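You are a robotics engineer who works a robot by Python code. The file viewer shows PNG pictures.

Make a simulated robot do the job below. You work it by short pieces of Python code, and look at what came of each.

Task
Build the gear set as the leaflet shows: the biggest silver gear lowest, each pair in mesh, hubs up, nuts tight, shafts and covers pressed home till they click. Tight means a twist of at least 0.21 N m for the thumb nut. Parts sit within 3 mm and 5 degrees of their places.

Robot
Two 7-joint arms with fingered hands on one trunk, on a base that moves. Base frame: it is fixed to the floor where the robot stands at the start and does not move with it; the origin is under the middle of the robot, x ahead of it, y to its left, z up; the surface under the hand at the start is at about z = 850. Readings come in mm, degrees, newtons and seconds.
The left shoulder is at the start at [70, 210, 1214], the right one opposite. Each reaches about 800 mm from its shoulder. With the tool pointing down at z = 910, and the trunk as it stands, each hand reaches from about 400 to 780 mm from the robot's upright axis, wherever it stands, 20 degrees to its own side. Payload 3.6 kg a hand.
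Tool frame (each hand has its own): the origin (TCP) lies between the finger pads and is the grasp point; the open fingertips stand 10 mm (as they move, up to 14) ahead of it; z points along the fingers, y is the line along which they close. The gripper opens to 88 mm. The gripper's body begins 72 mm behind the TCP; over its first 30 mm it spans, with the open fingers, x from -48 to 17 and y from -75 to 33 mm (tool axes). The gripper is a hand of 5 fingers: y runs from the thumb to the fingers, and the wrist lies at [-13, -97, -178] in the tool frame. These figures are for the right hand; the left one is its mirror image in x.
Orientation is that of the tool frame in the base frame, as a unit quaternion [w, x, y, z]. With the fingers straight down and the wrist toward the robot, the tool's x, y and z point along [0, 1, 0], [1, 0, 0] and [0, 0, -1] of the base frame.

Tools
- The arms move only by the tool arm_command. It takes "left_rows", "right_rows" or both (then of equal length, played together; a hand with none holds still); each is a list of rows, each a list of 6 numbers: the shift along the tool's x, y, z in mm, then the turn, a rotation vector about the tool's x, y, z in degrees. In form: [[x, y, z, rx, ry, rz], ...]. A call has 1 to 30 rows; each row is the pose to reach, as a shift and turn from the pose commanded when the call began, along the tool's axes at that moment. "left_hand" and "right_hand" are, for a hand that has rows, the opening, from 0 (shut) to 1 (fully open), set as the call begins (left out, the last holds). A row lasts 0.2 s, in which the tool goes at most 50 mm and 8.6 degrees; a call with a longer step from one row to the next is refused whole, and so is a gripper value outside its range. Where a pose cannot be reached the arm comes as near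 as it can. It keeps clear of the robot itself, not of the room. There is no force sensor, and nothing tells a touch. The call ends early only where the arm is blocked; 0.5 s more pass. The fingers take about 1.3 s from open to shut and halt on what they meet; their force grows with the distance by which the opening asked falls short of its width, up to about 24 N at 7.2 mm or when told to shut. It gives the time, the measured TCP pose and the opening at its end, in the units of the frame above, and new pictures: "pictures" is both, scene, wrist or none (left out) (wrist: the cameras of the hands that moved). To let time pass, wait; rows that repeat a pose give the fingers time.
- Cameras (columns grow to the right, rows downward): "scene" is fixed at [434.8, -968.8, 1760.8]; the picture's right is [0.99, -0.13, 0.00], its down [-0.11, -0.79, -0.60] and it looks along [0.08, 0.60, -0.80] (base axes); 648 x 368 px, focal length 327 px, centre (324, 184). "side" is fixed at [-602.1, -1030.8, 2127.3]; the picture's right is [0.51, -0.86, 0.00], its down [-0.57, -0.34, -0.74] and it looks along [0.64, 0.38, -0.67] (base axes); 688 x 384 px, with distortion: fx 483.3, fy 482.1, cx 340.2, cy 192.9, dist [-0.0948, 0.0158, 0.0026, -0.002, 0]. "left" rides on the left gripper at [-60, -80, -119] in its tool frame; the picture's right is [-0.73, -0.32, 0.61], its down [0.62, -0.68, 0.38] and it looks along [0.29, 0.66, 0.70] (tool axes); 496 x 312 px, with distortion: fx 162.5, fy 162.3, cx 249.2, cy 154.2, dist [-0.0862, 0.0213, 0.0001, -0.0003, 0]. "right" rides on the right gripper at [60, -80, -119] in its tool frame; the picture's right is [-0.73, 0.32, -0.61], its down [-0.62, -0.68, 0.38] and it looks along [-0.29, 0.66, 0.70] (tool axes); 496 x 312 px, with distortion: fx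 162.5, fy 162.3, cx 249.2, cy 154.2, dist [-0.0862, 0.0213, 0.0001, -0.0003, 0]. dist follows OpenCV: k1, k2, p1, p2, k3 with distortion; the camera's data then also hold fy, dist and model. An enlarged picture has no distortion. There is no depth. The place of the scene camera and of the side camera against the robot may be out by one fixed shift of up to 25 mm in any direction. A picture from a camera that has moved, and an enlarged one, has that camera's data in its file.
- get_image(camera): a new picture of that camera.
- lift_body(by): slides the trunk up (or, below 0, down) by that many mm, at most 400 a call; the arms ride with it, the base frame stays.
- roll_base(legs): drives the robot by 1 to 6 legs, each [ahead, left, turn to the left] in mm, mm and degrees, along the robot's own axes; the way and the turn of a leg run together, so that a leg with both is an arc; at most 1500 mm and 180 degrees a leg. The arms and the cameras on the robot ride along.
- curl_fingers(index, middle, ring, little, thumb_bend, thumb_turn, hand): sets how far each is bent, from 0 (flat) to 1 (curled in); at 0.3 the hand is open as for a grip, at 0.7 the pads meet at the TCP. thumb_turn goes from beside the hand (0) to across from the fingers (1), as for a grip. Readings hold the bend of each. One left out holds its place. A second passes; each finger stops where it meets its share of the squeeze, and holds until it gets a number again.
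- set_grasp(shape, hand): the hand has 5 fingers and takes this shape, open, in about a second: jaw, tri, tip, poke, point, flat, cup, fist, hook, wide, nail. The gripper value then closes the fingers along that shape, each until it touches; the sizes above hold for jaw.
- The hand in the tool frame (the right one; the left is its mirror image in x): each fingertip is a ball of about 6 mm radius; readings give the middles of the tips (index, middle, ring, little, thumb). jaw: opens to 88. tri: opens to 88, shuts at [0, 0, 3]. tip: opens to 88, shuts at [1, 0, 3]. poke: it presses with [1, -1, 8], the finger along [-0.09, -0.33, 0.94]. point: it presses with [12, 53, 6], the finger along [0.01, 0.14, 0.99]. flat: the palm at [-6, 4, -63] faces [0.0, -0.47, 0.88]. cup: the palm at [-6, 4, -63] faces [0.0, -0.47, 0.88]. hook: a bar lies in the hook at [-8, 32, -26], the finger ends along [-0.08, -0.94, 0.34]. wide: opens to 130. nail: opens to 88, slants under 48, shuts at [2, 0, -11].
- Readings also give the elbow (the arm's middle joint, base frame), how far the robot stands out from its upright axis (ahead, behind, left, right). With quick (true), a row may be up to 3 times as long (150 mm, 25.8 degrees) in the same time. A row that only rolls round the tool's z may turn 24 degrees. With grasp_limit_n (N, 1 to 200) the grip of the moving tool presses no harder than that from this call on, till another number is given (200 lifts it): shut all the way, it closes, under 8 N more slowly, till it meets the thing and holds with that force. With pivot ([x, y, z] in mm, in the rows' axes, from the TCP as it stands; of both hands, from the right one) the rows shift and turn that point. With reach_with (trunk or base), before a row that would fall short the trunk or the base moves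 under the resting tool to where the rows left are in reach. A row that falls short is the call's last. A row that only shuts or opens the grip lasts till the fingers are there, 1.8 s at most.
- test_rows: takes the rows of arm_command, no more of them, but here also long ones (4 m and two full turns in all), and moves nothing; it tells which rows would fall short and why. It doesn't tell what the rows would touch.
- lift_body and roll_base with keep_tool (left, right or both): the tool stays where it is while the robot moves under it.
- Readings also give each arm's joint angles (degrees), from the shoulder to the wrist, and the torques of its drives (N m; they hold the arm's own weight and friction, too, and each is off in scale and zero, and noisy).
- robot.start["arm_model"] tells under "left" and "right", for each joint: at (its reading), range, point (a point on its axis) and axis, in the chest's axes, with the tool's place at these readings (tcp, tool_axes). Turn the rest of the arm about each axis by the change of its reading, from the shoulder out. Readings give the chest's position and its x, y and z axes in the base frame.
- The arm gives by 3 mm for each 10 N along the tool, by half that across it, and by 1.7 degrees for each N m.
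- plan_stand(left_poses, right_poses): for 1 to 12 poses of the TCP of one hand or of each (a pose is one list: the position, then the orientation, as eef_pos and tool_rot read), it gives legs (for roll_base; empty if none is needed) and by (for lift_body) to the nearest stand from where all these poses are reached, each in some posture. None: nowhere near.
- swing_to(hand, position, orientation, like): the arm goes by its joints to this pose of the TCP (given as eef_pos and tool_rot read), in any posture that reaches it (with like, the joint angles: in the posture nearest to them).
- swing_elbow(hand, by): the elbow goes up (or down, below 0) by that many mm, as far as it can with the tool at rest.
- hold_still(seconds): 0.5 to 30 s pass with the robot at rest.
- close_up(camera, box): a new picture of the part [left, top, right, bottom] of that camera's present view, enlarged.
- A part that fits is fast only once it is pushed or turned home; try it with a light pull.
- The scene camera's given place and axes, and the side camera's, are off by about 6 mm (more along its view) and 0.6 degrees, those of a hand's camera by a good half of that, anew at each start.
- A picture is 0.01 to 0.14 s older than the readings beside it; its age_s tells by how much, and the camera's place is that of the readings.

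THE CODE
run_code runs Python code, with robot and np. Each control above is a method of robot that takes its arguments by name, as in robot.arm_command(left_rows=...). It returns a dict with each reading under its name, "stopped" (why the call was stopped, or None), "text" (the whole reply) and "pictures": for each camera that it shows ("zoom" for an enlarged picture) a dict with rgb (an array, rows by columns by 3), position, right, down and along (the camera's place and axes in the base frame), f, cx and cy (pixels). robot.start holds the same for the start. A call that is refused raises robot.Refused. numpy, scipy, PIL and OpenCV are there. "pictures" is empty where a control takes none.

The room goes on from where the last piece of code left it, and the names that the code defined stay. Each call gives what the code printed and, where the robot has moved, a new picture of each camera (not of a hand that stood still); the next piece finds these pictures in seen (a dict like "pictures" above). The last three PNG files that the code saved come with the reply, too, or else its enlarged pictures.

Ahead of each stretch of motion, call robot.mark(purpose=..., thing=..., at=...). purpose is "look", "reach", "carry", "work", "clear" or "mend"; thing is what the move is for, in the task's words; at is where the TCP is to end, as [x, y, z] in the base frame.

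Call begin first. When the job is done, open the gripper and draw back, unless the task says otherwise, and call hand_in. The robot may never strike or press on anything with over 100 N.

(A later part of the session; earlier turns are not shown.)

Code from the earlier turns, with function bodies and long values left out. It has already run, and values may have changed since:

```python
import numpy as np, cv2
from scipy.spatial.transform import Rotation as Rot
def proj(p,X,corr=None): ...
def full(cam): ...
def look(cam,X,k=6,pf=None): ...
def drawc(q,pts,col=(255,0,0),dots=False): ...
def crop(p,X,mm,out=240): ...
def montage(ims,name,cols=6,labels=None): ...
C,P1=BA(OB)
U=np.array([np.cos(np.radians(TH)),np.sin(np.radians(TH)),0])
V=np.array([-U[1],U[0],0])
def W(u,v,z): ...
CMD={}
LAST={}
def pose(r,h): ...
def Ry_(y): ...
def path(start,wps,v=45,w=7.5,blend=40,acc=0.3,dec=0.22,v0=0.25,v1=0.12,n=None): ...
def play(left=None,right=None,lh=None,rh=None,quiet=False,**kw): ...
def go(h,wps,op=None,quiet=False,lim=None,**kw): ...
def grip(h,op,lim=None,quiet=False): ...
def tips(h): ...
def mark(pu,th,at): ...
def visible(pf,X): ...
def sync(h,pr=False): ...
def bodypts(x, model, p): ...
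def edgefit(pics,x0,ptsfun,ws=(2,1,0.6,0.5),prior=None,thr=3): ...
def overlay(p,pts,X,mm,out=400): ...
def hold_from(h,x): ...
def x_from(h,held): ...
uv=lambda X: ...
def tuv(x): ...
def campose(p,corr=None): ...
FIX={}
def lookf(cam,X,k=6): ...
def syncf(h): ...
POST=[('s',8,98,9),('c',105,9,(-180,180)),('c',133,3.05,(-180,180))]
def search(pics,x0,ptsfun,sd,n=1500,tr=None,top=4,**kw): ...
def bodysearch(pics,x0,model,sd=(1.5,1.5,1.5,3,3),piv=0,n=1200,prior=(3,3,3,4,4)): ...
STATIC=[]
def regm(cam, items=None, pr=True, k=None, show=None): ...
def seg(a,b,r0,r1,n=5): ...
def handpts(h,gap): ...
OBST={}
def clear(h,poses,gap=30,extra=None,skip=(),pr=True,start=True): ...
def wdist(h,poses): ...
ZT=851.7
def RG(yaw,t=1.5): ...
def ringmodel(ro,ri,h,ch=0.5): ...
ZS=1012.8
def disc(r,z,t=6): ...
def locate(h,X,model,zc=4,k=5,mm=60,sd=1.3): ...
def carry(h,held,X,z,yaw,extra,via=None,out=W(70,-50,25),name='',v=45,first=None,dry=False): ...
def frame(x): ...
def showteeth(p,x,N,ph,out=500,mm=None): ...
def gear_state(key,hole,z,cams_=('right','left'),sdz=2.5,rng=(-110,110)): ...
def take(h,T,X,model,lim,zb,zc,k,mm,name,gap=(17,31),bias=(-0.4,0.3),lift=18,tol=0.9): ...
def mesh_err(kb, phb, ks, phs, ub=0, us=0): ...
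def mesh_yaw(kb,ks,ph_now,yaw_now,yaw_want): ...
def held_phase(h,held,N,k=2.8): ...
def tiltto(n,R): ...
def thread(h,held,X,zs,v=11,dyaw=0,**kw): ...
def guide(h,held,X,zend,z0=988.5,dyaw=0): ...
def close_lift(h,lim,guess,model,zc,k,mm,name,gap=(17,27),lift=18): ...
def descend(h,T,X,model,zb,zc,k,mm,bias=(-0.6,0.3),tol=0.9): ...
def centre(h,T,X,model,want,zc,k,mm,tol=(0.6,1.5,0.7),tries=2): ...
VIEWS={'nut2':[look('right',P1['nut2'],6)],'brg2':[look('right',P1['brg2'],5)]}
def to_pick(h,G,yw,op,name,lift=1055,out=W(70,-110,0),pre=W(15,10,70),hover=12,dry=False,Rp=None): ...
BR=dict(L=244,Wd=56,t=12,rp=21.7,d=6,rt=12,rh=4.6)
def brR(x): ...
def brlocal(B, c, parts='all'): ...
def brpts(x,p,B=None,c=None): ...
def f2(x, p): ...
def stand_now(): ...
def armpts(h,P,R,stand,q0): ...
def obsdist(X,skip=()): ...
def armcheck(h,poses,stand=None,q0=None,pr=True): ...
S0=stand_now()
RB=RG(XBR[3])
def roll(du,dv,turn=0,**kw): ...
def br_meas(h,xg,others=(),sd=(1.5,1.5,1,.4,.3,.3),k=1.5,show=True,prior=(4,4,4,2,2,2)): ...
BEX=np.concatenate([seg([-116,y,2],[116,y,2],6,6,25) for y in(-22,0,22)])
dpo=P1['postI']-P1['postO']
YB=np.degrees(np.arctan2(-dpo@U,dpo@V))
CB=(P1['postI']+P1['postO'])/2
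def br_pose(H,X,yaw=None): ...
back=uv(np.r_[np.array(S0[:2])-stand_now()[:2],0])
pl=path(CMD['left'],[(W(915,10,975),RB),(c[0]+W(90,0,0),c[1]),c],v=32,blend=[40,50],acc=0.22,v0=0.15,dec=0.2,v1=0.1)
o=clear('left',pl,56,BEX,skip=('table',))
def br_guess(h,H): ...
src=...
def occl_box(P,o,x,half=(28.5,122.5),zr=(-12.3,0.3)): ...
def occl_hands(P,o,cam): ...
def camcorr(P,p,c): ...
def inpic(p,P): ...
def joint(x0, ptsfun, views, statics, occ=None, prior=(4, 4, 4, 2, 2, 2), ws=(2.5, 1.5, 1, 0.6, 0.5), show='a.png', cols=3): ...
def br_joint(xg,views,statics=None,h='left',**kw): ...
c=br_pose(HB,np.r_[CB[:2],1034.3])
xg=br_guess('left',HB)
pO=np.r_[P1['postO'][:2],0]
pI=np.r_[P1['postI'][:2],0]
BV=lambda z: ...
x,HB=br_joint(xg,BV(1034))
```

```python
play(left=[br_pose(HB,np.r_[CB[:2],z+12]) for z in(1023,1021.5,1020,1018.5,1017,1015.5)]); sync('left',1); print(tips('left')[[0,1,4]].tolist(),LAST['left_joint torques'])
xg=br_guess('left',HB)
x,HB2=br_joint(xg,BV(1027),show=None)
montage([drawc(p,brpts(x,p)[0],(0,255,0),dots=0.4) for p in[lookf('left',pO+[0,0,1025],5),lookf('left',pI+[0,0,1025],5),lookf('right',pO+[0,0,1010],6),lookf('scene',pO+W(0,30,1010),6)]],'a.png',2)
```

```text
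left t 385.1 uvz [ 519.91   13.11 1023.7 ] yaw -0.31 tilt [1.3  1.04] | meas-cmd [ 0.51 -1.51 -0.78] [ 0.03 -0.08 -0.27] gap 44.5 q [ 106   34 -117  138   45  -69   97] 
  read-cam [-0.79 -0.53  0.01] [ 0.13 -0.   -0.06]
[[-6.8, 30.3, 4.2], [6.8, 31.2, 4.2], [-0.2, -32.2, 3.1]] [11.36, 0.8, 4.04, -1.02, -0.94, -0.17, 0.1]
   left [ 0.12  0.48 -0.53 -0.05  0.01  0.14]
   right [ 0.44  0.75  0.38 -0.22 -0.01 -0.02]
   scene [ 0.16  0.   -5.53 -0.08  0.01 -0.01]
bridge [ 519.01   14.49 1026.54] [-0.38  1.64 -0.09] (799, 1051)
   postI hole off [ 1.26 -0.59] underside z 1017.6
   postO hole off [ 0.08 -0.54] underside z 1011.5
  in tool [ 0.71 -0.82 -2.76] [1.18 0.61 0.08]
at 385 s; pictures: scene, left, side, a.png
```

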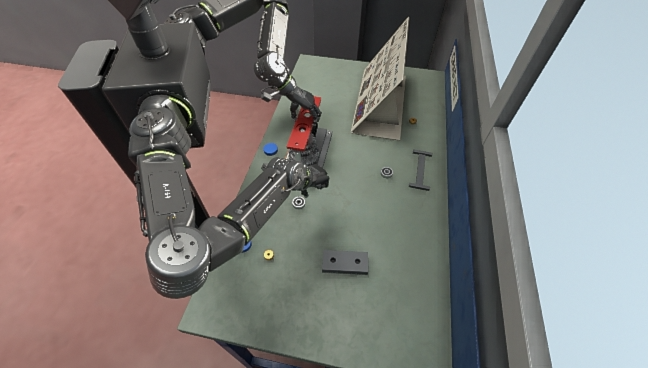

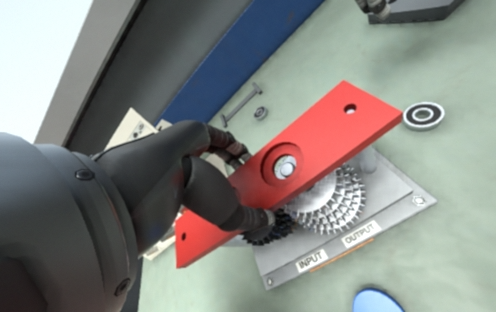

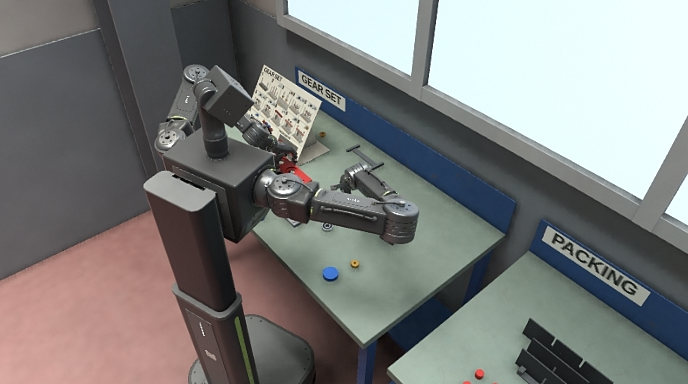

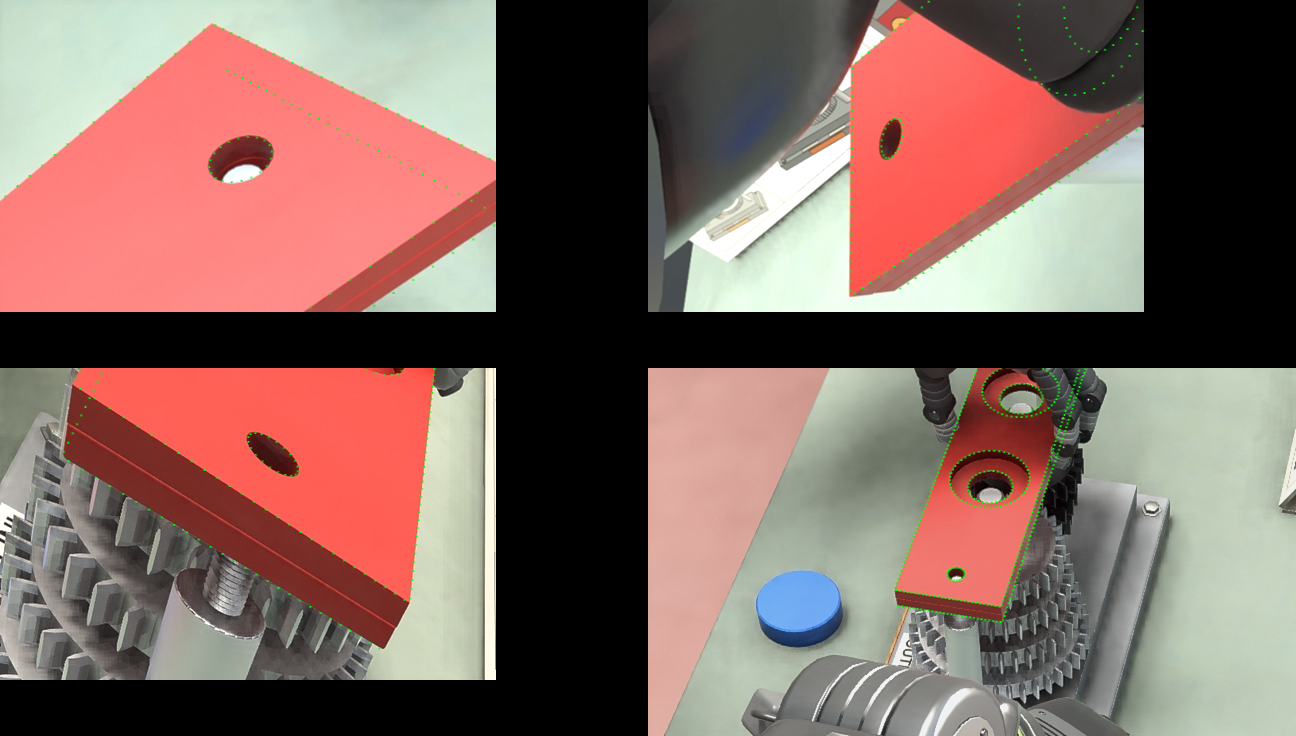

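```python
def br_pose2(H,X,yaw,tilt):
    R=brR(np.r_[0,0,0,yaw,tilt,0])@H[1].T; return np.asarray(X)-R@H[0],R
C2=CB+W(-0.2,0.15,0)
rows=[br_pose2(HB2,np.r_[C2[:2],z],YB+0.1,t) for z,t in[(1026.6,1.6),(1026.4,1.45),(1025.5,1.0),(1024.3,0.5),(1023,0.1),(1021.8,0)]]
play(left=rows); sync('left',1); print(tips('left')[[0,1,4]].tolist(),LAST['left_joint torques'])
xg=br_guess('left',HB2)
x,HB3=br_joint(xg,BV(1022),show=None)
montage([drawc(p,brpts(x,p)[0],(0,255,0),dots=0.4) for p in[lookf('left',pO+[0,0,1022],5),lookf('left',pI+[0,0,1022],5),lookf('scene',np.r_[CB[:2],1020],5)]],'a.png',3)
```

```text
left t 386.5 uvz [ 519.6    14.91 1018.3 ] yaw 0.28 tilt [ 1.42 -0.58] | meas-cmd [ 0.56  0.1  -0.76] [ 0.03 -0.23  0.14] gap 44.5 q [ 105   35 -117  138   43  -68   98] 
  read-cam [ 0.92  0.02 -0.91] [ 0.18  0.05 -0.12]
[[-6.8, 30.3, 4.2], [6.8, 31.2, 4.2], [-0.2, -32.2, 3.1]] [11.26, 1.42, 4.14, -1.02, -0.94, -0.02, 0.11]
   left [ 4.89 -1.48  3.51 -0.58 -0.5   0.  ]
   right [ 0.99 -0.09  2.88 -0.   -0.25 -0.39]
   scene [ 8.5   0.08 -4.5  -0.26 -0.3  -0.56]
bridge [ 518.85   14.22 1017.46] [ 0.7  -2.72 -0.28] (744, 1053)
   postI hole off [-0.83 -1.85] underside z 1000.5
   postO hole off [ 1.92 -1.63] underside z 1010.5
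  in tool [ 0.99 -0.8  -2.67] [ 1.16 -2.51  0.21]
at 386 s; pictures: scene, left, side, a.png
```

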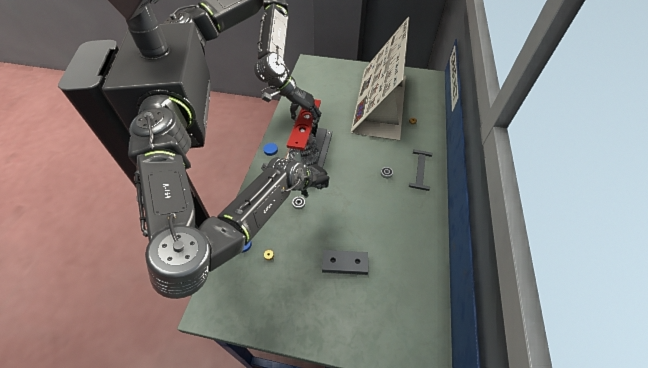

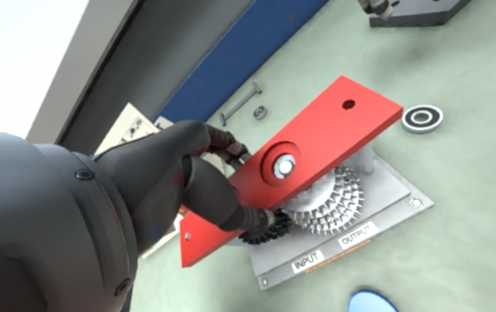

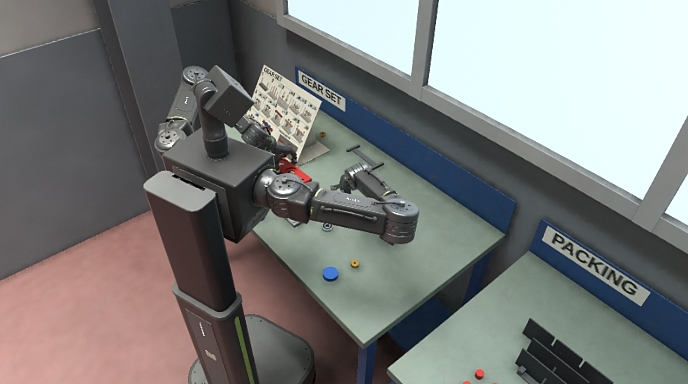

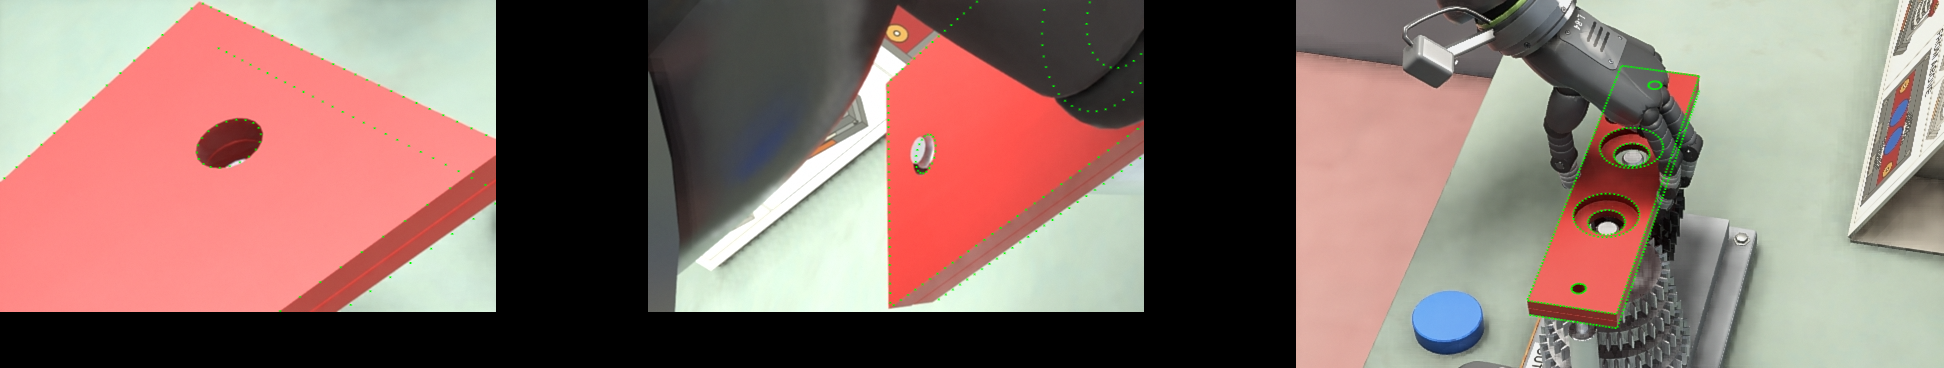

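```python
sync('left'); FIX.pop('left',None)
xg=br_guess('left',HB3); print(uv(xg[:3]),xg[3:])
x,HB3=br_joint(xg,BV(1022),ws=(1.5,1,0.6,0.5))
```

```text
[ 517.79   15.91 1021.84] [ 0.16 -3.23 -0.37]
   left [-0.06  0.03  0.12  0.    0.    0.01]
   right [ 0.68  0.37  0.13 -0.29  0.   -0.18]
   scene [  0.45 -11.87  -8.4   -0.71   0.    -0.05]
bridge [ 517.85   15.99 1021.84] [ 0.12 -3.2  -0.33] (846, 1073)
   postI hole off [-0.74 -0.22] underside z 1004.0
   postO hole off [-0.13  0.07] underside z 1015.7
  in tool [ 0.98 -0.83 -2.72] [ 1.21 -2.48  0.22]
at 386 s; pictures: a.png
```

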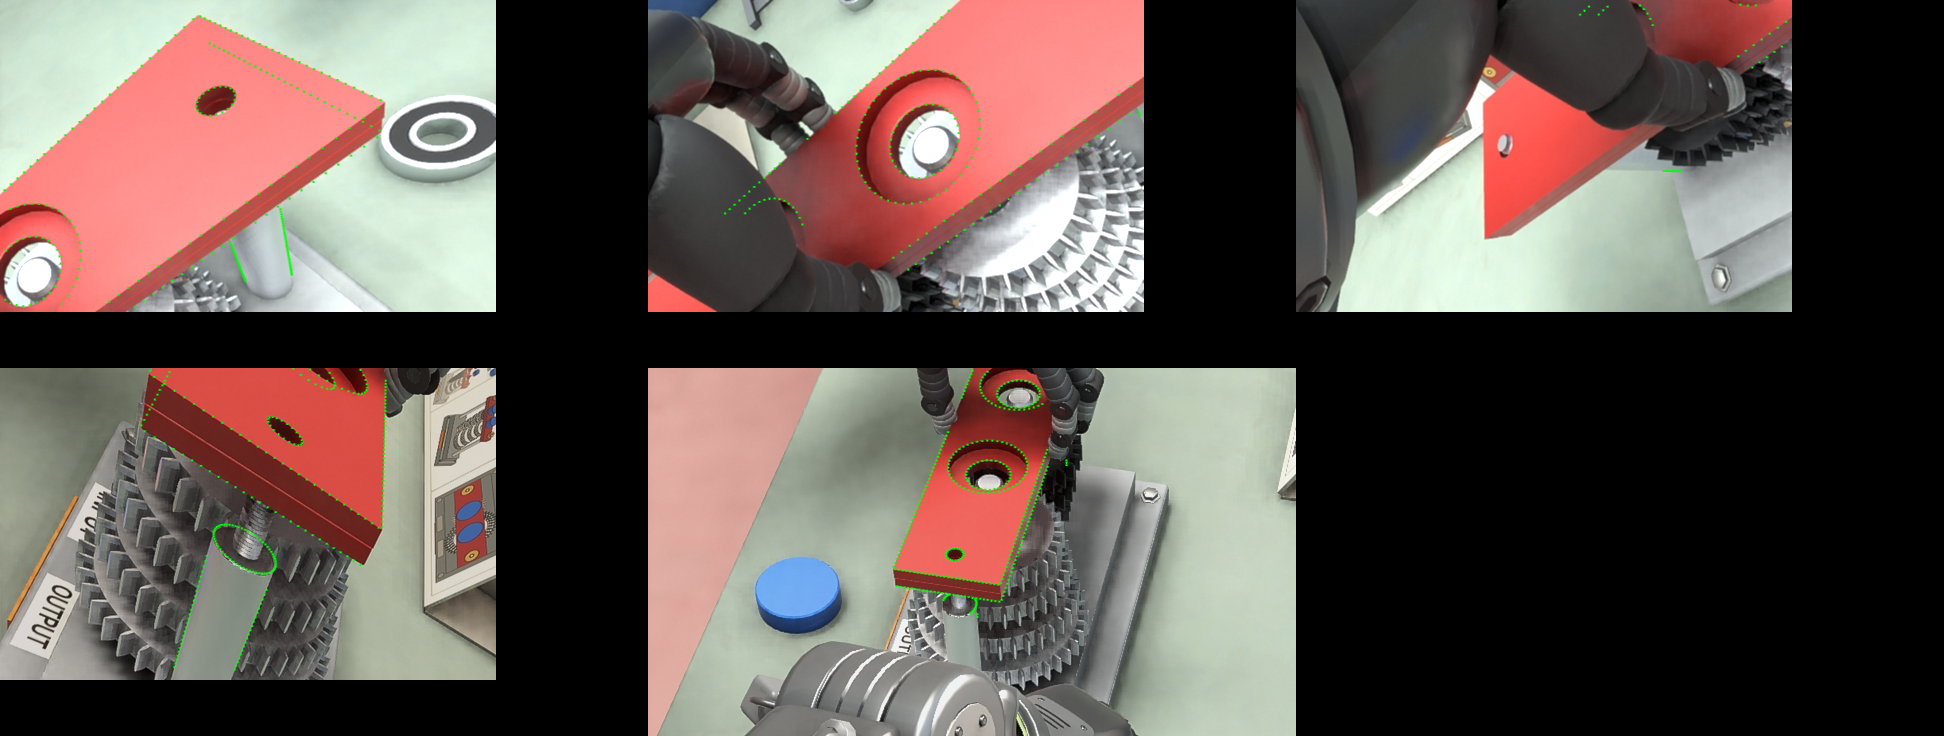

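```python
rows=[br_pose2(HB3,np.r_[CB[:2],z],YB,t) for z,t in[(1021,-2.6),(1019.5,-1.7),(1018,-0.8),(1016.3,0),(1014.5,0.3),(1012.5,0.3),(1010.5,0.2)]]
play(left=rows); sync('left',1); print(tips('left')[[0,1,4]].tolist(),LAST['left_joint torques'])
FIX.clear(); xg=br_guess('left',HB3)
xg,_=br_meas('left',xg,sd=(.7,.7,1,.3,2,.5),show=False)
x,HB4=br_joint(xg,BV(1012),ws=(1.5,1,0.6,0.5),show=None)
montage([drawc(p,brpts(x,p)[0],(0,255,0),dots=0.4) for p in[lookf('left',xg[:3],1.5),lookf('right',pO+[0,0,1005],4),lookf('scene',np.r_[CB[:2],1010],5)]],'a.png',3)
```

```text
left t 388.3 uvz [ 519.07   14.3  1005.8 ] yaw 0.25 tilt [0.83 2.78] | meas-cmd [-0.18 -0.25 -1.95] [0.09 0.37 0.11] gap 44.5 q [ 104   32 -118  137   42  -71   98] 
  read-cam [-1.18 -0.25 -1.1 ] [ 0.22  0.12 -0.1 ]
[[-6.8, 30.3, 4.2], [6.8, 31.2, 4.2], [-0.2, -32.2, 3.1]] [11.58, 0.76, 4.15, -1.18, -0.96, -0.25, 0.12]
bridge [ 519.19   15.26 1009.59] [0.22 1.29 0.27] (255, 523)
 in tool [ 0.84 -1.   -2.67] [ 1.29 -1.32  0.18]
   left [-0.09 -0.13 -0.28 -0.18  0.07  0.1 ]
   right [ 0.97  0.73  0.56 -0.12 -0.07 -0.11]
   scene [ 0.7  -5.38 -6.67 -0.34 -0.01 -0.09]
bridge [ 518.82   15.35 1009.78] [0.2  1.33 0.36] (1268, 1540)
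   postI hole off [-0.06  0.23] underside z 1000.2
   postO hole off [0.84 0.25] underside z 995.3
  in tool [ 0.88 -0.88 -2.78] [ 1.18 -1.35  0.22]
at 388 s; pictures: scene, left, side, a.png
```

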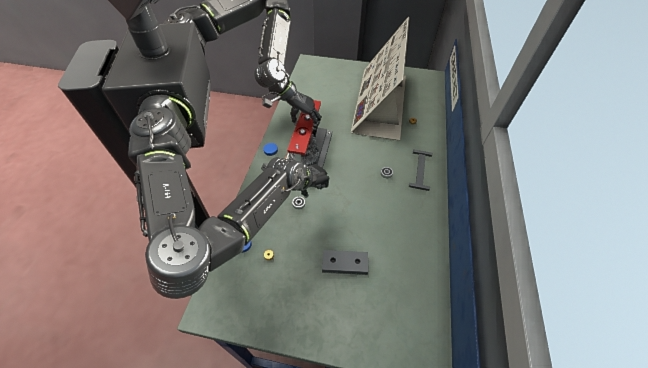

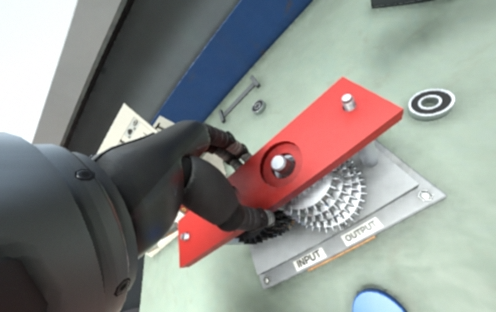

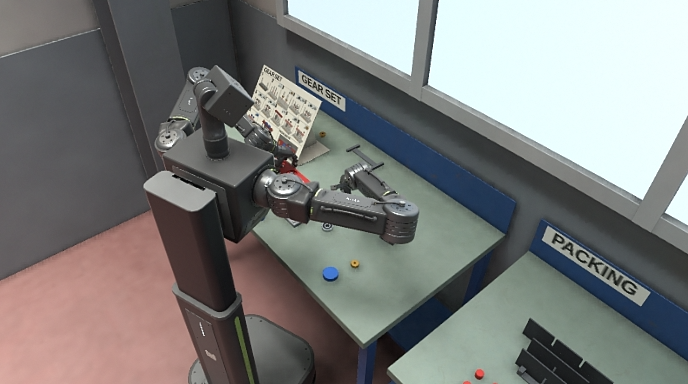

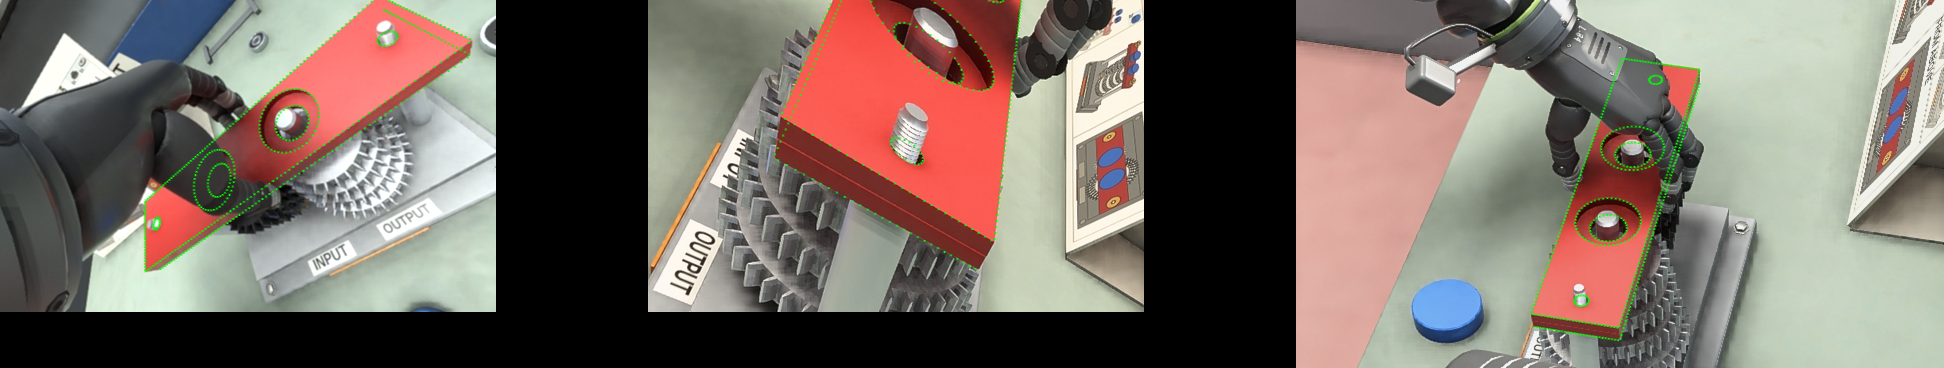

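```python
rows=[br_pose2(HB4,np.r_[CB[:2],z],YB,t) for z,t in[(1008.5,0.9),(1006.5,0.4),(1004.5,0.1),(1003.2,0),(1002.5,0)]]
play(left=rows); print(tips('left')[[0,1,4]].tolist())
mark('clear','red bridge',CMD['left'][0]); grip('left',0.8); sync('left',1)
FIX.clear(); xg=np.r_[CB[:2],1002.8,YB,0,0]
xg,_=br_meas('left',xg,sd=(.7,.7,1,.3,.7,.5),show=False)
x=br_joint(xg,BV(1003),ws=(1.5,1,0.6,0.5),show=None,h=None)
montage([drawc(p,brpts(x,p)[0],(0,255,0),dots=0.4) for p in[lookf('left',xg[:3],1.5),lookf('right',pO+[0,0,1005],4),lookf('scene',np.r_[CB[:2],1010],5)]],'a.png',3)
```

```text
left t 389.6 uvz [518.85  14.33 999.7 ] yaw -0.23 tilt [1.57 1.42] | meas-cmd [-0.45 -0.25 -0.02] [ 0.08 -0.38 -0.38] gap 44.5 q [ 102   33 -118  137   39  -70   99] 
[[-6.8, 30.3, 4.2], [6.8, 31.2, 4.2], [-0.2, -32.2, 3.1]]
left t 391.2 uvz [519.94  13.34 999.7 ] yaw -0.16 tilt [1.57 1.42] | meas-cmd [ 0.64 -1.25 -0.02] [ 0.08 -0.38 -0.31] gap 70.4 q [ 103   32 -119  137   39  -70  100] 
  read-cam [-0.35 -0.4   1.87] [ 0.12 -0.03  0.  ]
bridge [ 518.93   15.27 1000.38] [-0.54 -0.12  0.38] (266, 523)
 in tool [ 1.59 -1.3  -2.56] [ 1.95 -1.42  0.4 ]
   left [-1.4  -0.04 -1.59 -0.   -0.02 -0.03]
   right [ 0.2   0.05 -1.33  0.1   0.52 -0.28]
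   scene [ 0.51 -4.95 -6.88 -0.32  0.01 -0.09]
bridge [ 518.43   15.74 1002.45] [-0.52 -0.12  0.22] (1123, 1657)
   postI hole off [0.87 0.33] underside z 990.2
   postO hole off [-0.83  0.3 ] underside z 990.7
at 391 s; pictures: scene, left, side, a.png
```

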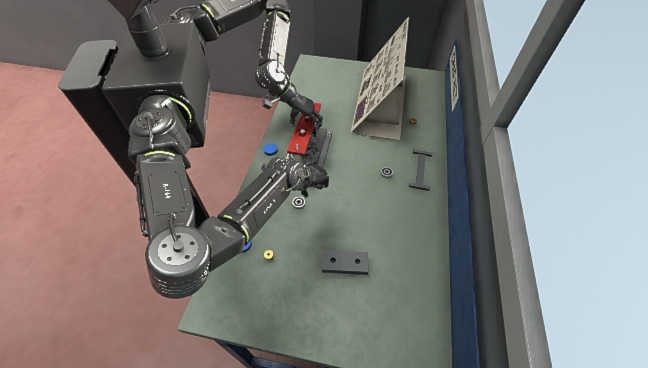

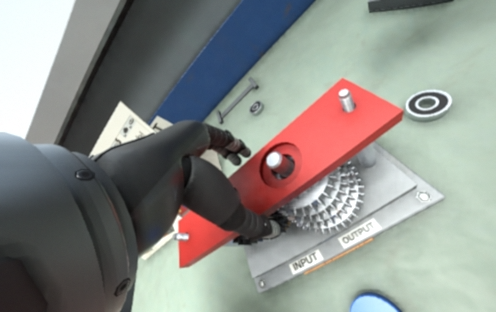

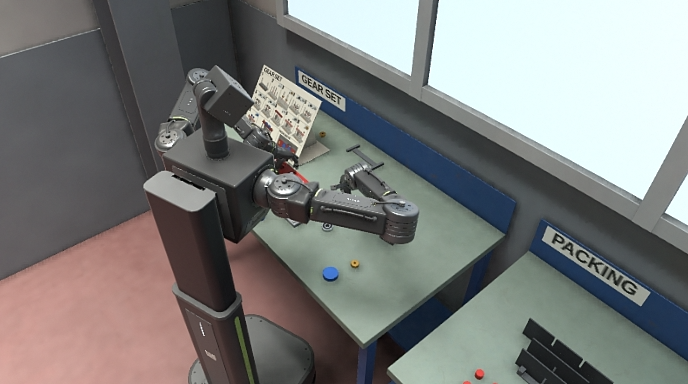

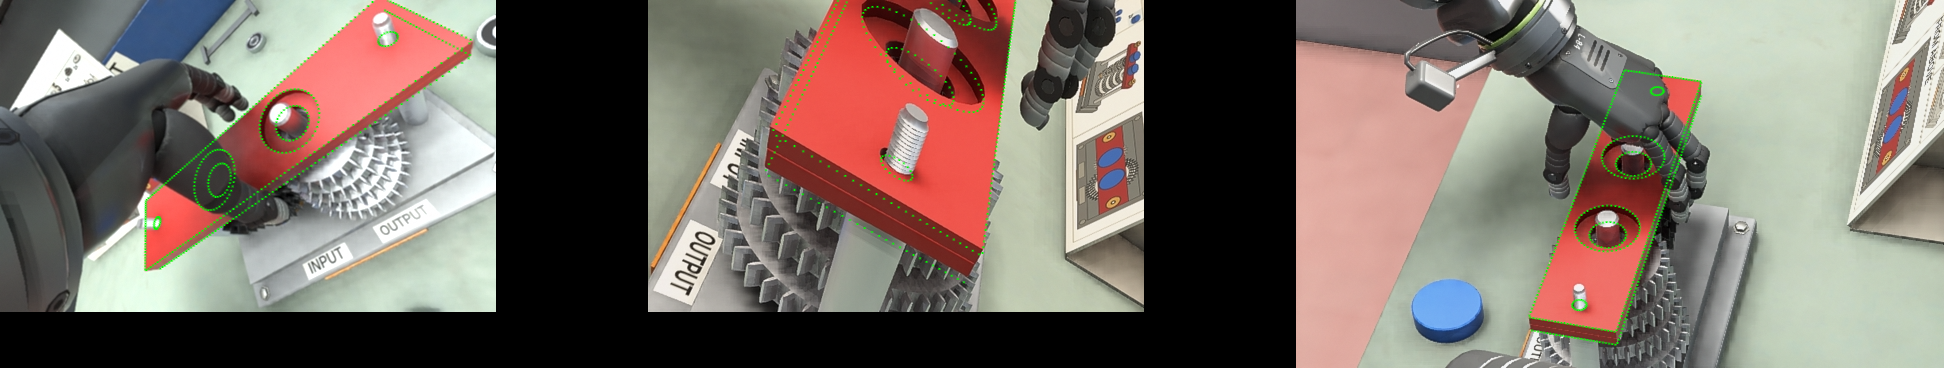

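```python
XBP=x.copy(); OBST['bridge']=('box',[490,-107,990],[547,138,1002.8])
FIX.clear()
print(ringmodel(21,7.7,13))
p1=look('right',P1['brg1'],6); p2=look('left',P1['brg1'],6); p3=VIEWS['brg1'][0]
def fb(x,p): return bodypts(np.r_[x[:2],ZT+x[7],0,0],[('c',x[2],x[3]),('c',x[2],x[4]),('c',x[2],x[5]),('c',x[2],x[6]),('c',0,x[3],(-65,65))],p)
for p in(p1,p2,p3):
    x,q=search([p],np.r_[P1['brg1'][:2],13,21,18.3,10.7,7.7,0],fb,[1,1,.3,.1,.2,.2,.1,.01],n=200,prior=[5,5,2,1,2,2,1,.01]); print(uv(np.r_[x[:2],0]),x[2:],q); p['x']=x
montage([overlay(p,fb(p['x'],p)[0],P1['brg1']-[0,0,5],60,400) for p in(p1,p2,p3)]+[crop(p3,P1['brg1']-[0,0,5],60,400)['rgb']],'a.png')
```

```text
[('c', 12.5, 21, (95, 265)), ('c', 13, 7.7, (-180, 180)), ('c', 0.5, 21, (-80, 80)), ('c', 0.2, 7.7, (115, 245)), ('c', 12.5, 21, (-85, 85))]
[ 541.22 -194.51    0.  ] [12.85 20.67 18.   10.66  8.27 -0.  ] (258, 262)
[ 541.44 -194.63    0.  ] [14.63 20.3  17.69 10.45  8.13  0.01] (226, 262)
[ 540.82 -195.56    0.  ] [14.23 20.52 17.45 10.96  7.76 -0.  ] (183, 262)
at 391 s; pictures: a.png
```

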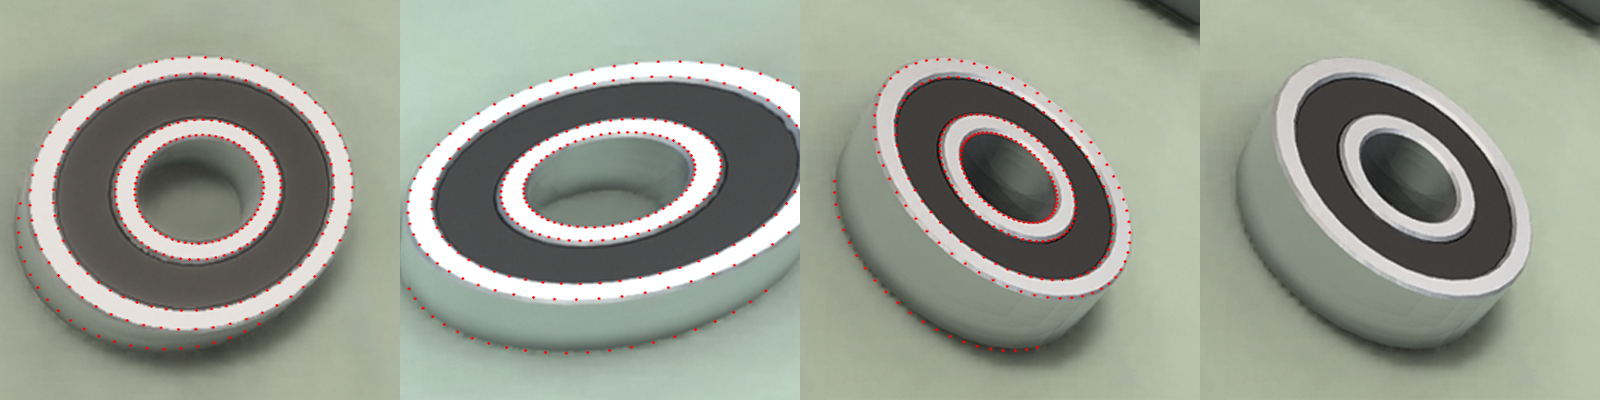

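```python
BRG=[('c',13,20.55,(-180,180)),('c',13,17.9,(-180,180)),('c',13,10.6,(-180,180)),('c',13,8.25,(-180,180)),('c',0.5,21,(-65,65))]
sync('left'); sync('right')
P,R=CMD['left']; pll=path(CMD['left'],[(np.r_[P[:2],1055],R),(W(490,170,1065),Ry_(-25)),(W(477,285,1025),Ry_(-45))],blend=[15,50]); o=clear('left',pll,70); print(wdist('left',pll))
Xb=W(541.3,-194.7,ZT); G=Xb+[0,0,12.8]; Rp=RG(62)
plr=path(CMD['right'],[(G+W(8,-5,65),Rp),(G+[0,0,11],Rp)],blend=25,v=35); o=clear('right',plr,55,skip=('table',)); print(wdist('right',plr),len(pll),len(plr))
mark('reach','first bearing',G)
play(left=pll,right=plr,rh=0.6); sync('right',1)
T=locate('right',Xb,BRG,zc=8,k=4.5,mm=70); print(tips('right')[[0,1,4]].tolist())
```

```text
clear: [('bridge', (5.6, 0, [0, -42, 2])), ('g4s', (16.9, 0, [0, -42, 2])), ('g4b', (21.3, 0, [0, -42, 2])), ('shI', (21.4, 0, [23, 25, -33])), ('postIstud', (33.5, 5, [-7, 42, 3]))]
(262, 404)
clear: [('flange', (33.5, 7, [7, 37, -6])), ('plate', (41.8, 7, [8, 43, -25])), ('postO', (55.9, 7, [8, 43, -25])), ('bridge', (57.2, 3, [8, 37, -40])), ('postOstud', (60.9, 7, [8, 43, -25]))]
(268, 293) 11 8
left t 394.7 uvz [ 476.67  284.86 1028.2 ] yaw -44.97 tilt [0.01 0.41] | meas-cmd [-0.33 -0.14  3.2 ] [ 0.41 -0.01  0.03] gap 70.4 q [ 111   80 -120  108  118  -52  -49] 
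right t 394.7 uvz [ 542.45 -195.63  873.6 ] yaw 62.31 tilt [0.68 1.45] | meas-cmd [ 1.15 -0.93 -1.9 ] [0.12 0.02 0.31] gap 52.2 q [  69   68 -113  133   18  -37   54] 
  read-cam [0.89 0.17 0.32] [-0.1  -0.08  0.18]
part d [ 0.04 -0.73  0.29] (204, 262) in tool [ 0.3  -0.37 21.29]
[[6.7, 32.1, 4.2], [-6.9, 33.1, 2.9], [0.7, -33.6, 2.8]]
at 395 s; pictures: scene, right, left, side, a.png
```

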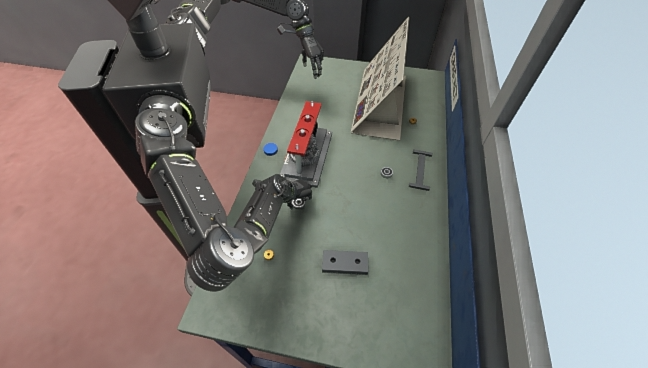

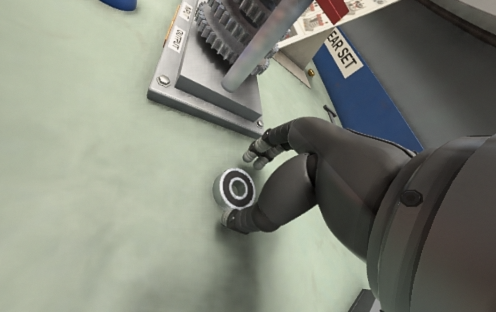

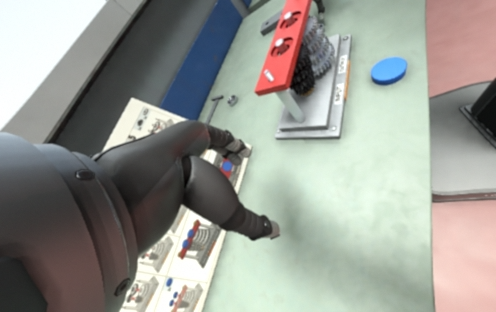

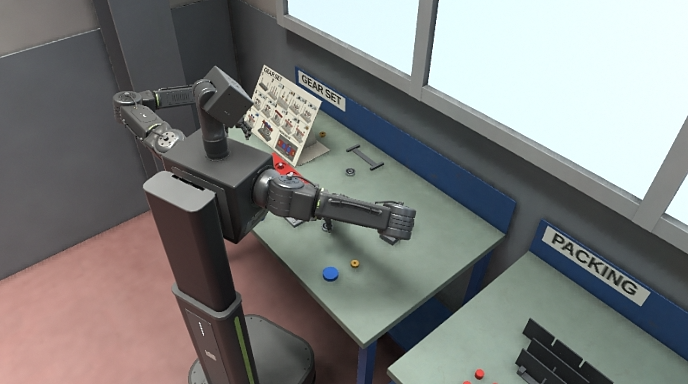

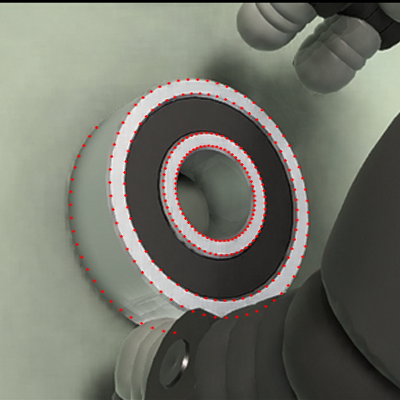

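```python
T=centre('right',T,Xb,BRG,(0.2,-0.6,11.6),8,4.5,70,tol=(0.9,1.6,0.9),tries=2)
assert abs(T[0]-0.2)<1.1 and abs(T[2]-11.6)<1.1
HELD=close_lift('right',11,[0,-1,12],BRG,8,4.5,70,'first bearing',gap=(30,44))
```

```text
part d [ 0.93 -0.14  1.66] (183, 262) in tool [-0.04 -0.98 12.3 ]
closed 35.4 [[7.2, 22.8, 3.3], [-7.5, 22.9, 3.3], [-0.2, -24.7, 2.2]]
right t 399.6 uvz [ 541.93 -194.75  883.3 ] yaw 62.20 tilt [0.68 1.44] | meas-cmd [-0.64 -0.46 -0.38] [-0.12 -0.26  0.09] gap 34.9 q [  71   68 -115  134   20  -38   54] 
  read-cam [-0.02 -0.84  1.41] [-0.05 -0.18  0.05]
held [-0.2  -0.33 11.68] [0.41 2.13] (162, 262) at [ 542.08 -194.02  870.21] tilt [0.13 0.64]
[[6.7, 23.3, 4.3], [-7.5, 22.9, 3.1], [-0.2, -24.7, 2.2]] tip radii [24.29 24.06 24.69]
at 400 s; pictures: scene, right, side, a.png
```

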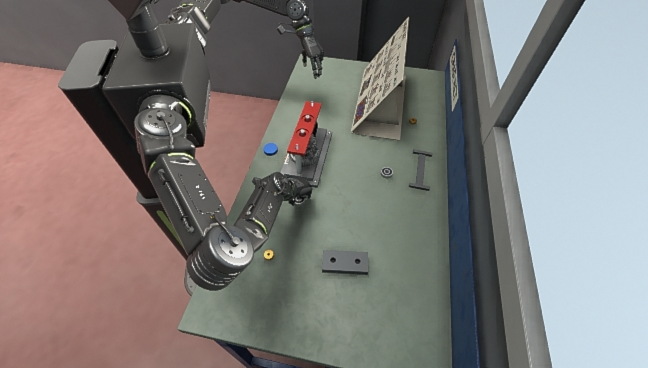

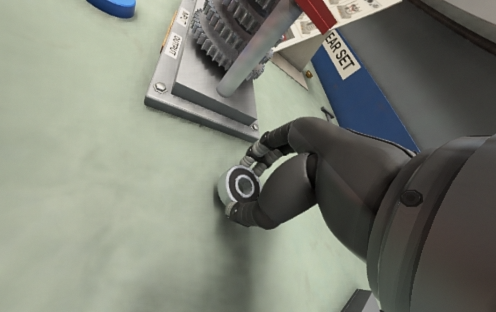

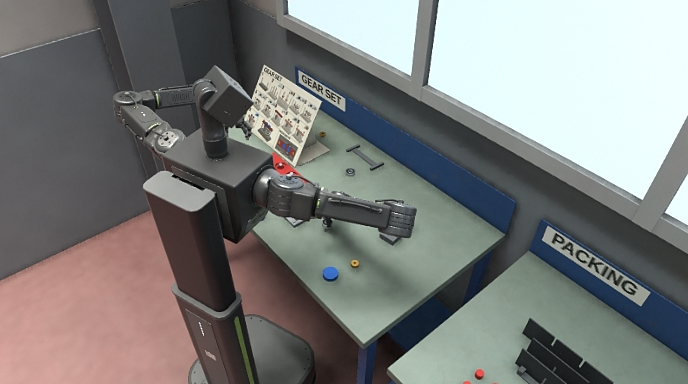

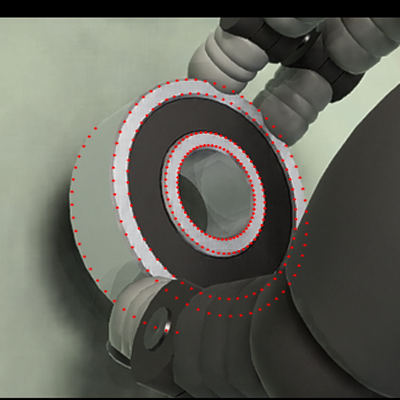

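```python
print(POST,STATIC[0][0],STATIC[2][0])
STUD=[('c',1018.77-STATIC[0][0][2],3.15,(-180,180))]
x=br_joint(XBP,[('left',np.r_[CB[:2],1000]+W(0,50,0),3.5,'bs'),('left',pI+[0,0,960],4,'bs'),('scene',np.r_[CB[:2],1000],5,'bs')],h=None,ws=(1.5,1,0.6,0.5),prior=(1,1,.3,.5,.05,.05))
```

```text
[('s', 8, 98, 9), ('c', 105, 9, (-180, 180)), ('c', 133, 3.05, (-180, 180))] [528.91 -59.49 885.8 ] [ 505.49 -125.48  891.6 ]
   left [-0.06 -0.66 -2.55 -0.44  0.    0.05]
   scene [ 2.23 -5.59 -7.88 -0.36 -0.08 -0.12]
bridge [ 518.35   15.58 1002.52] [-0.45 -0.04  0.05] (1472, 1891)
   postI hole off [0.7  0.19] underside z 990.4
   postO hole off [-0.74  0.16] underside z 990.6
at 400 s; pictures: a.png
```

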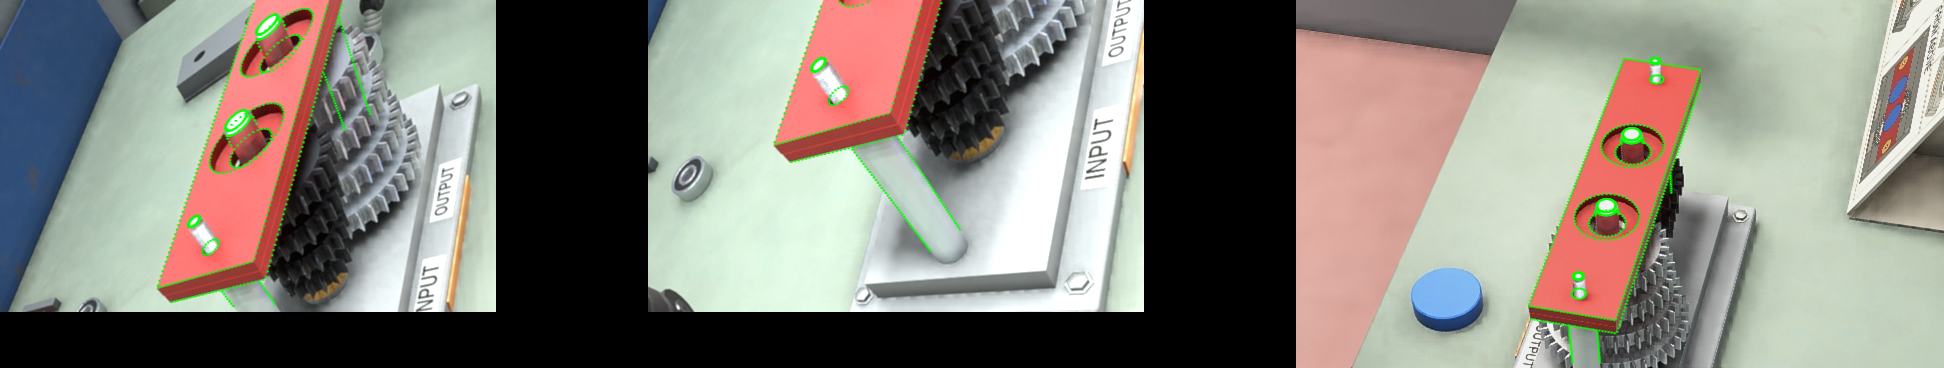

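```python
XBP=np.r_[x[:2],1002.65,x[3],0,0]
src='''
SEATED=[]   # (centre, r, z0, z1, model) of parts that sit on the bridge
def occl_cyl(P,o,C,r,z0,z1):
    t=np.linspace(0.002,0.5,160)[None,:,None]; Q=P[:,None]+(o-P)[:,None]*t
    return ((np.hypot(Q[...,0]-C[0],Q[...,1]-C[1])<r)&(Q[...,2]>z0)&(Q[...,2]<z1)).any(1)
def staticpts(p,o):
    out=[]
    for k in('postI','postO'): out.append(bodypts(np.r_[P1[k][:2],885.8,0,0],[('c',133,3.05,(-180,180))]+([('s',8,98,9)] if (k=='postI')==((o-CB)@V>0) else []),p)[:2])
    for k in('holeI','holeO'): out.append(bodypts(np.r_[P1[k][:2],891.6,0,0],[('s',112,119,7.5),('c',121.2,6.05,(-180,180)),('c',119.7,7.5,(-70,70))],p)[:2])
    P=np.concatenate([a for a,b in out]); T=np.concatenate([b for a,b in out]); m=~occl_box(P,o,XBP); P,T=P[m],T[m]
    bp,bt=brpts(XBP,p); loc=(bp-XBP[:3])@brR(XBP); cc=(o-XBP[:3])@brR(XBP)
    m=~np.isclose(loc[:,2],-BR['d'],atol=0.01)&~((loc[:,2]<-11)&np.isclose(np.abs(loc[:,1]),122,atol=.01)&(abs(cc[1])<125))&~((loc[:,2]<-11)&np.isclose(np.abs(loc[:,0]),BR['Wd']/2,atol=.01)&(abs(cc[0])<32))&(np.hypot(loc[:,0],np.abs(loc[:,1])-105)>6)
    P=np.r_[P,bp[m]]; T=np.r_[T,bt[m]]; m=np.ones(len(P),bool)
    for C,r,z0,z1,_ in SEATED: m&=~occl_cyl(P,o,C,r+0.7,z0,z1+0.5)
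    return P[m],T[m]
def joint2(x0,model,views,r,hgt,prior=(3,3,3,5,5),ws=(2,1.2,0.7,0.5),show='a.png',cols=3,mm=None):
    cams_=sorted({v[0] for v in views}); n=5; pics=[]; PF={c:full(c) for c in cams_}
    for cam,X,k,kind in views:
        if not visible(PF[cam],X): print('not seen',cam,uv(X)); continue
        p=look(cam,X,k,PF[cam]); p['ci']=n+6*cams_.index(cam); o,_=campose(p); sp,st=staticpts(p,o)
        m=inpic(p,sp)&~occl_hands(sp,o,cam)&('s' in kind)&~occl_cyl(sp,o,x0,r+1.5,x0[2]-0.5,x0[2]+hgt+1)
        p['sp']=sp[m]; p['st']=st[m]; bp=bodypts(x0,model,p)[0]; p['bm']=inpic(p,bp)&('b' in kind)&~occl_box(bp,o,XBP,zr=(-12,-0.3))
        if cam in('left','right'): p['bm']&=np.linalg.norm(p['rgb'][np.clip(proj(p,bp)[:,1].astype(int),0,p['rgb'].shape[0]-1),np.clip(proj(p,bp)[:,0].astype(int),0,p['rgb'].shape[1]-1)],axis=1)>0
        if m.sum()+p['bm'].sum()>3: pics.append(p)
    def fun(x,p):
        bp,bt=bodypts(x[:n],model,p)[:2]; return camcorr(np.r_[p['sp'],bp[p['bm']]],p,x[p['ci']:p['ci']+6]),np.r_[p['st'],bt[p['bm']]]
    c0=np.concatenate([FIX[c][0] if c in FIX and (c=='scene' or FIX[c][1]==tuple(PF[c]['position'])) else np.zeros(6) for c in cams_])
    x,q=edgefit(pics,np.r_[x0,c0],fun,ws=ws,prior=list(prior)+[.6,.6,.6,.06,.06,.06]*len(cams_))
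    for i,c in enumerate(cams_): FIX[c]=(x[n+6*i:n+6*i+6],tuple(PF[c]['position']))
    print('  cams',{c:FIX[c][0].round(2).tolist() for c in cams_})
    if show: montage([drawc(dict(p,rgb=p['rgb'].copy()),fun(x,p)[0],(0,255,0),dots=0.45) for p in pics],show,cols)
    return x[:n],q
def reg2(cam,ks=((0,1.6),),x0=None,r=0,hgt=0):
    pf=full(cam); pics=[]
    for dv,k in ks:
        X=np.r_[CB[:2],1003]+W(0,dv,0)
        if not visible(pf,X): continue
        p=look(cam,X,k,pf); o,_=campose(p); sp,st=staticpts(p,o); m=inpic(p,sp)&~occl_hands(sp,o,cam)
        if x0 is not None: m&=~occl_cyl(sp,o,x0,r+2,x0[2]-1,x0[2]+hgt+1.5)
        p['sp'],p['st']=sp[m],st[m]; pics.append(p)
    c,q=search(pics,np.zeros(6),lambda c,p:(camcorr(p['sp'],p,c),p['st']),[1.2,1.2,1.2,.1,.1,.1],n=150,top=2,prior=[1,1,1,.1,.1,.1])
    FIX[cam]=(c,tuple(pf['position'])); print('  reg2',cam,c,q); return c
def meas2(h,held,model,target,r,hgt,k=4.5,sd=(1,1,1.5,2,2),other='left',ko=5,show='a.png'):
    xg=x_from(h,held); reg2(h,((-50,2),(50,2)),xg,r,hgt); syncf(h); xg=x_from(h,held)
    x,q=bodysearch([lookf(h,xg[:3]+[0,0,hgt/2],k)],xg,model,sd=sd,n=400,prior=(3,3,3,5,5)); print('one cam: off',uv(x[:3]-target)[:2],'z %.1f'%x[2],'tilt',tuv(x),q)
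    views=[(h,x[:3]+[0,0,hgt/2],k,'b'),(h,np.r_[CB[:2],1003]+W(0,-55,0),2,'s'),(h,np.r_[CB[:2],1003]+W(0,55,0),2,'s')]
    if other:
        reg2(other,((30,3.2),),x,r,hgt); views+=[(other,x[:3]+[0,0,hgt/3],ko,'bs')]
    x,q=joint2(x,model,views,r,hgt,ws=(1.2,0.7,0.5),show=show,cols=2); print('joint: off',uv(x[:3]-target)[:2],'z %.1f'%x[2],'tilt',tuv(x),q)
    syncf(h); H=hold_from(h,x); print('held',H[0],np.degrees(H[1][:2])); return H
'''
open('lib14.py','w').write(src); exec(src)
carry('right',HELD,P1['holeO'],ZS+4.5,50,disc(21,5.7),via=[(W(585,-150,1035),RG(56))],out=W(35,-35,22),name='first bearing into the output pocket',v=34,first=W(15,-5,70))
HELD=meas2('right',HELD,BRG,P1['holeO'],21,13)
```

```text
clear: [('shO', (4.9, 14, 'held')), ('bridge', (13.9, 14, 'held')), ('postOstud', (24.6, 10, [0, -24, 2])), ('shI', (34.2, 14, [7, 24, 3])), ('g4s', (38.7, 14, 'held'))]
15 (258, 288)
right t 402.9 uvz [ 517.92  -19.31 1029.3 ] yaw 50.00 tilt [1.21 1.53] | meas-cmd [-0.24  0.29  0.31] [-0.37 -0.16 -0.01] gap 34.1 q [  98   28 -106  135   46  -70   88] 
  read-cam [ 0.49 -0.34 -0.08] [-0.09 -0.24  0.13]
[[7.5, 23.1, 3.1], [-6.8, 23.2, 3.5], [1.3, -25.1, 2.0]] [11.29, -0.52, 5.54, -0.03, -0.63, 0.03, 0.07]
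  reg2 right [-0.04  0.16 -0.11  0.15  0.08 -0.12] (590, 697)
one cam: off [-1.28  0.98] z 1018.1 tilt [ 0.91 -0.72] (158, 262)
  reg2 left [ 0.54 -1.09 -2.28 -0.2  -0.12  0.09] (410, 503)
  cams {'left': [0.5, -0.98, -2.37, -0.2, -0.1, 0.1], 'right': [-0.05, 0.12, -0.18, 0.15, 0.1, -0.12]}
joint: off [-0.93  1.15] z 1017.8 tilt [ 0.63 -1.12] (1093, 1449)
held [ 0.35 -0.22 11.93] [-1.05  1.47]
at 403 s; pictures: scene, right, side, a.png
```

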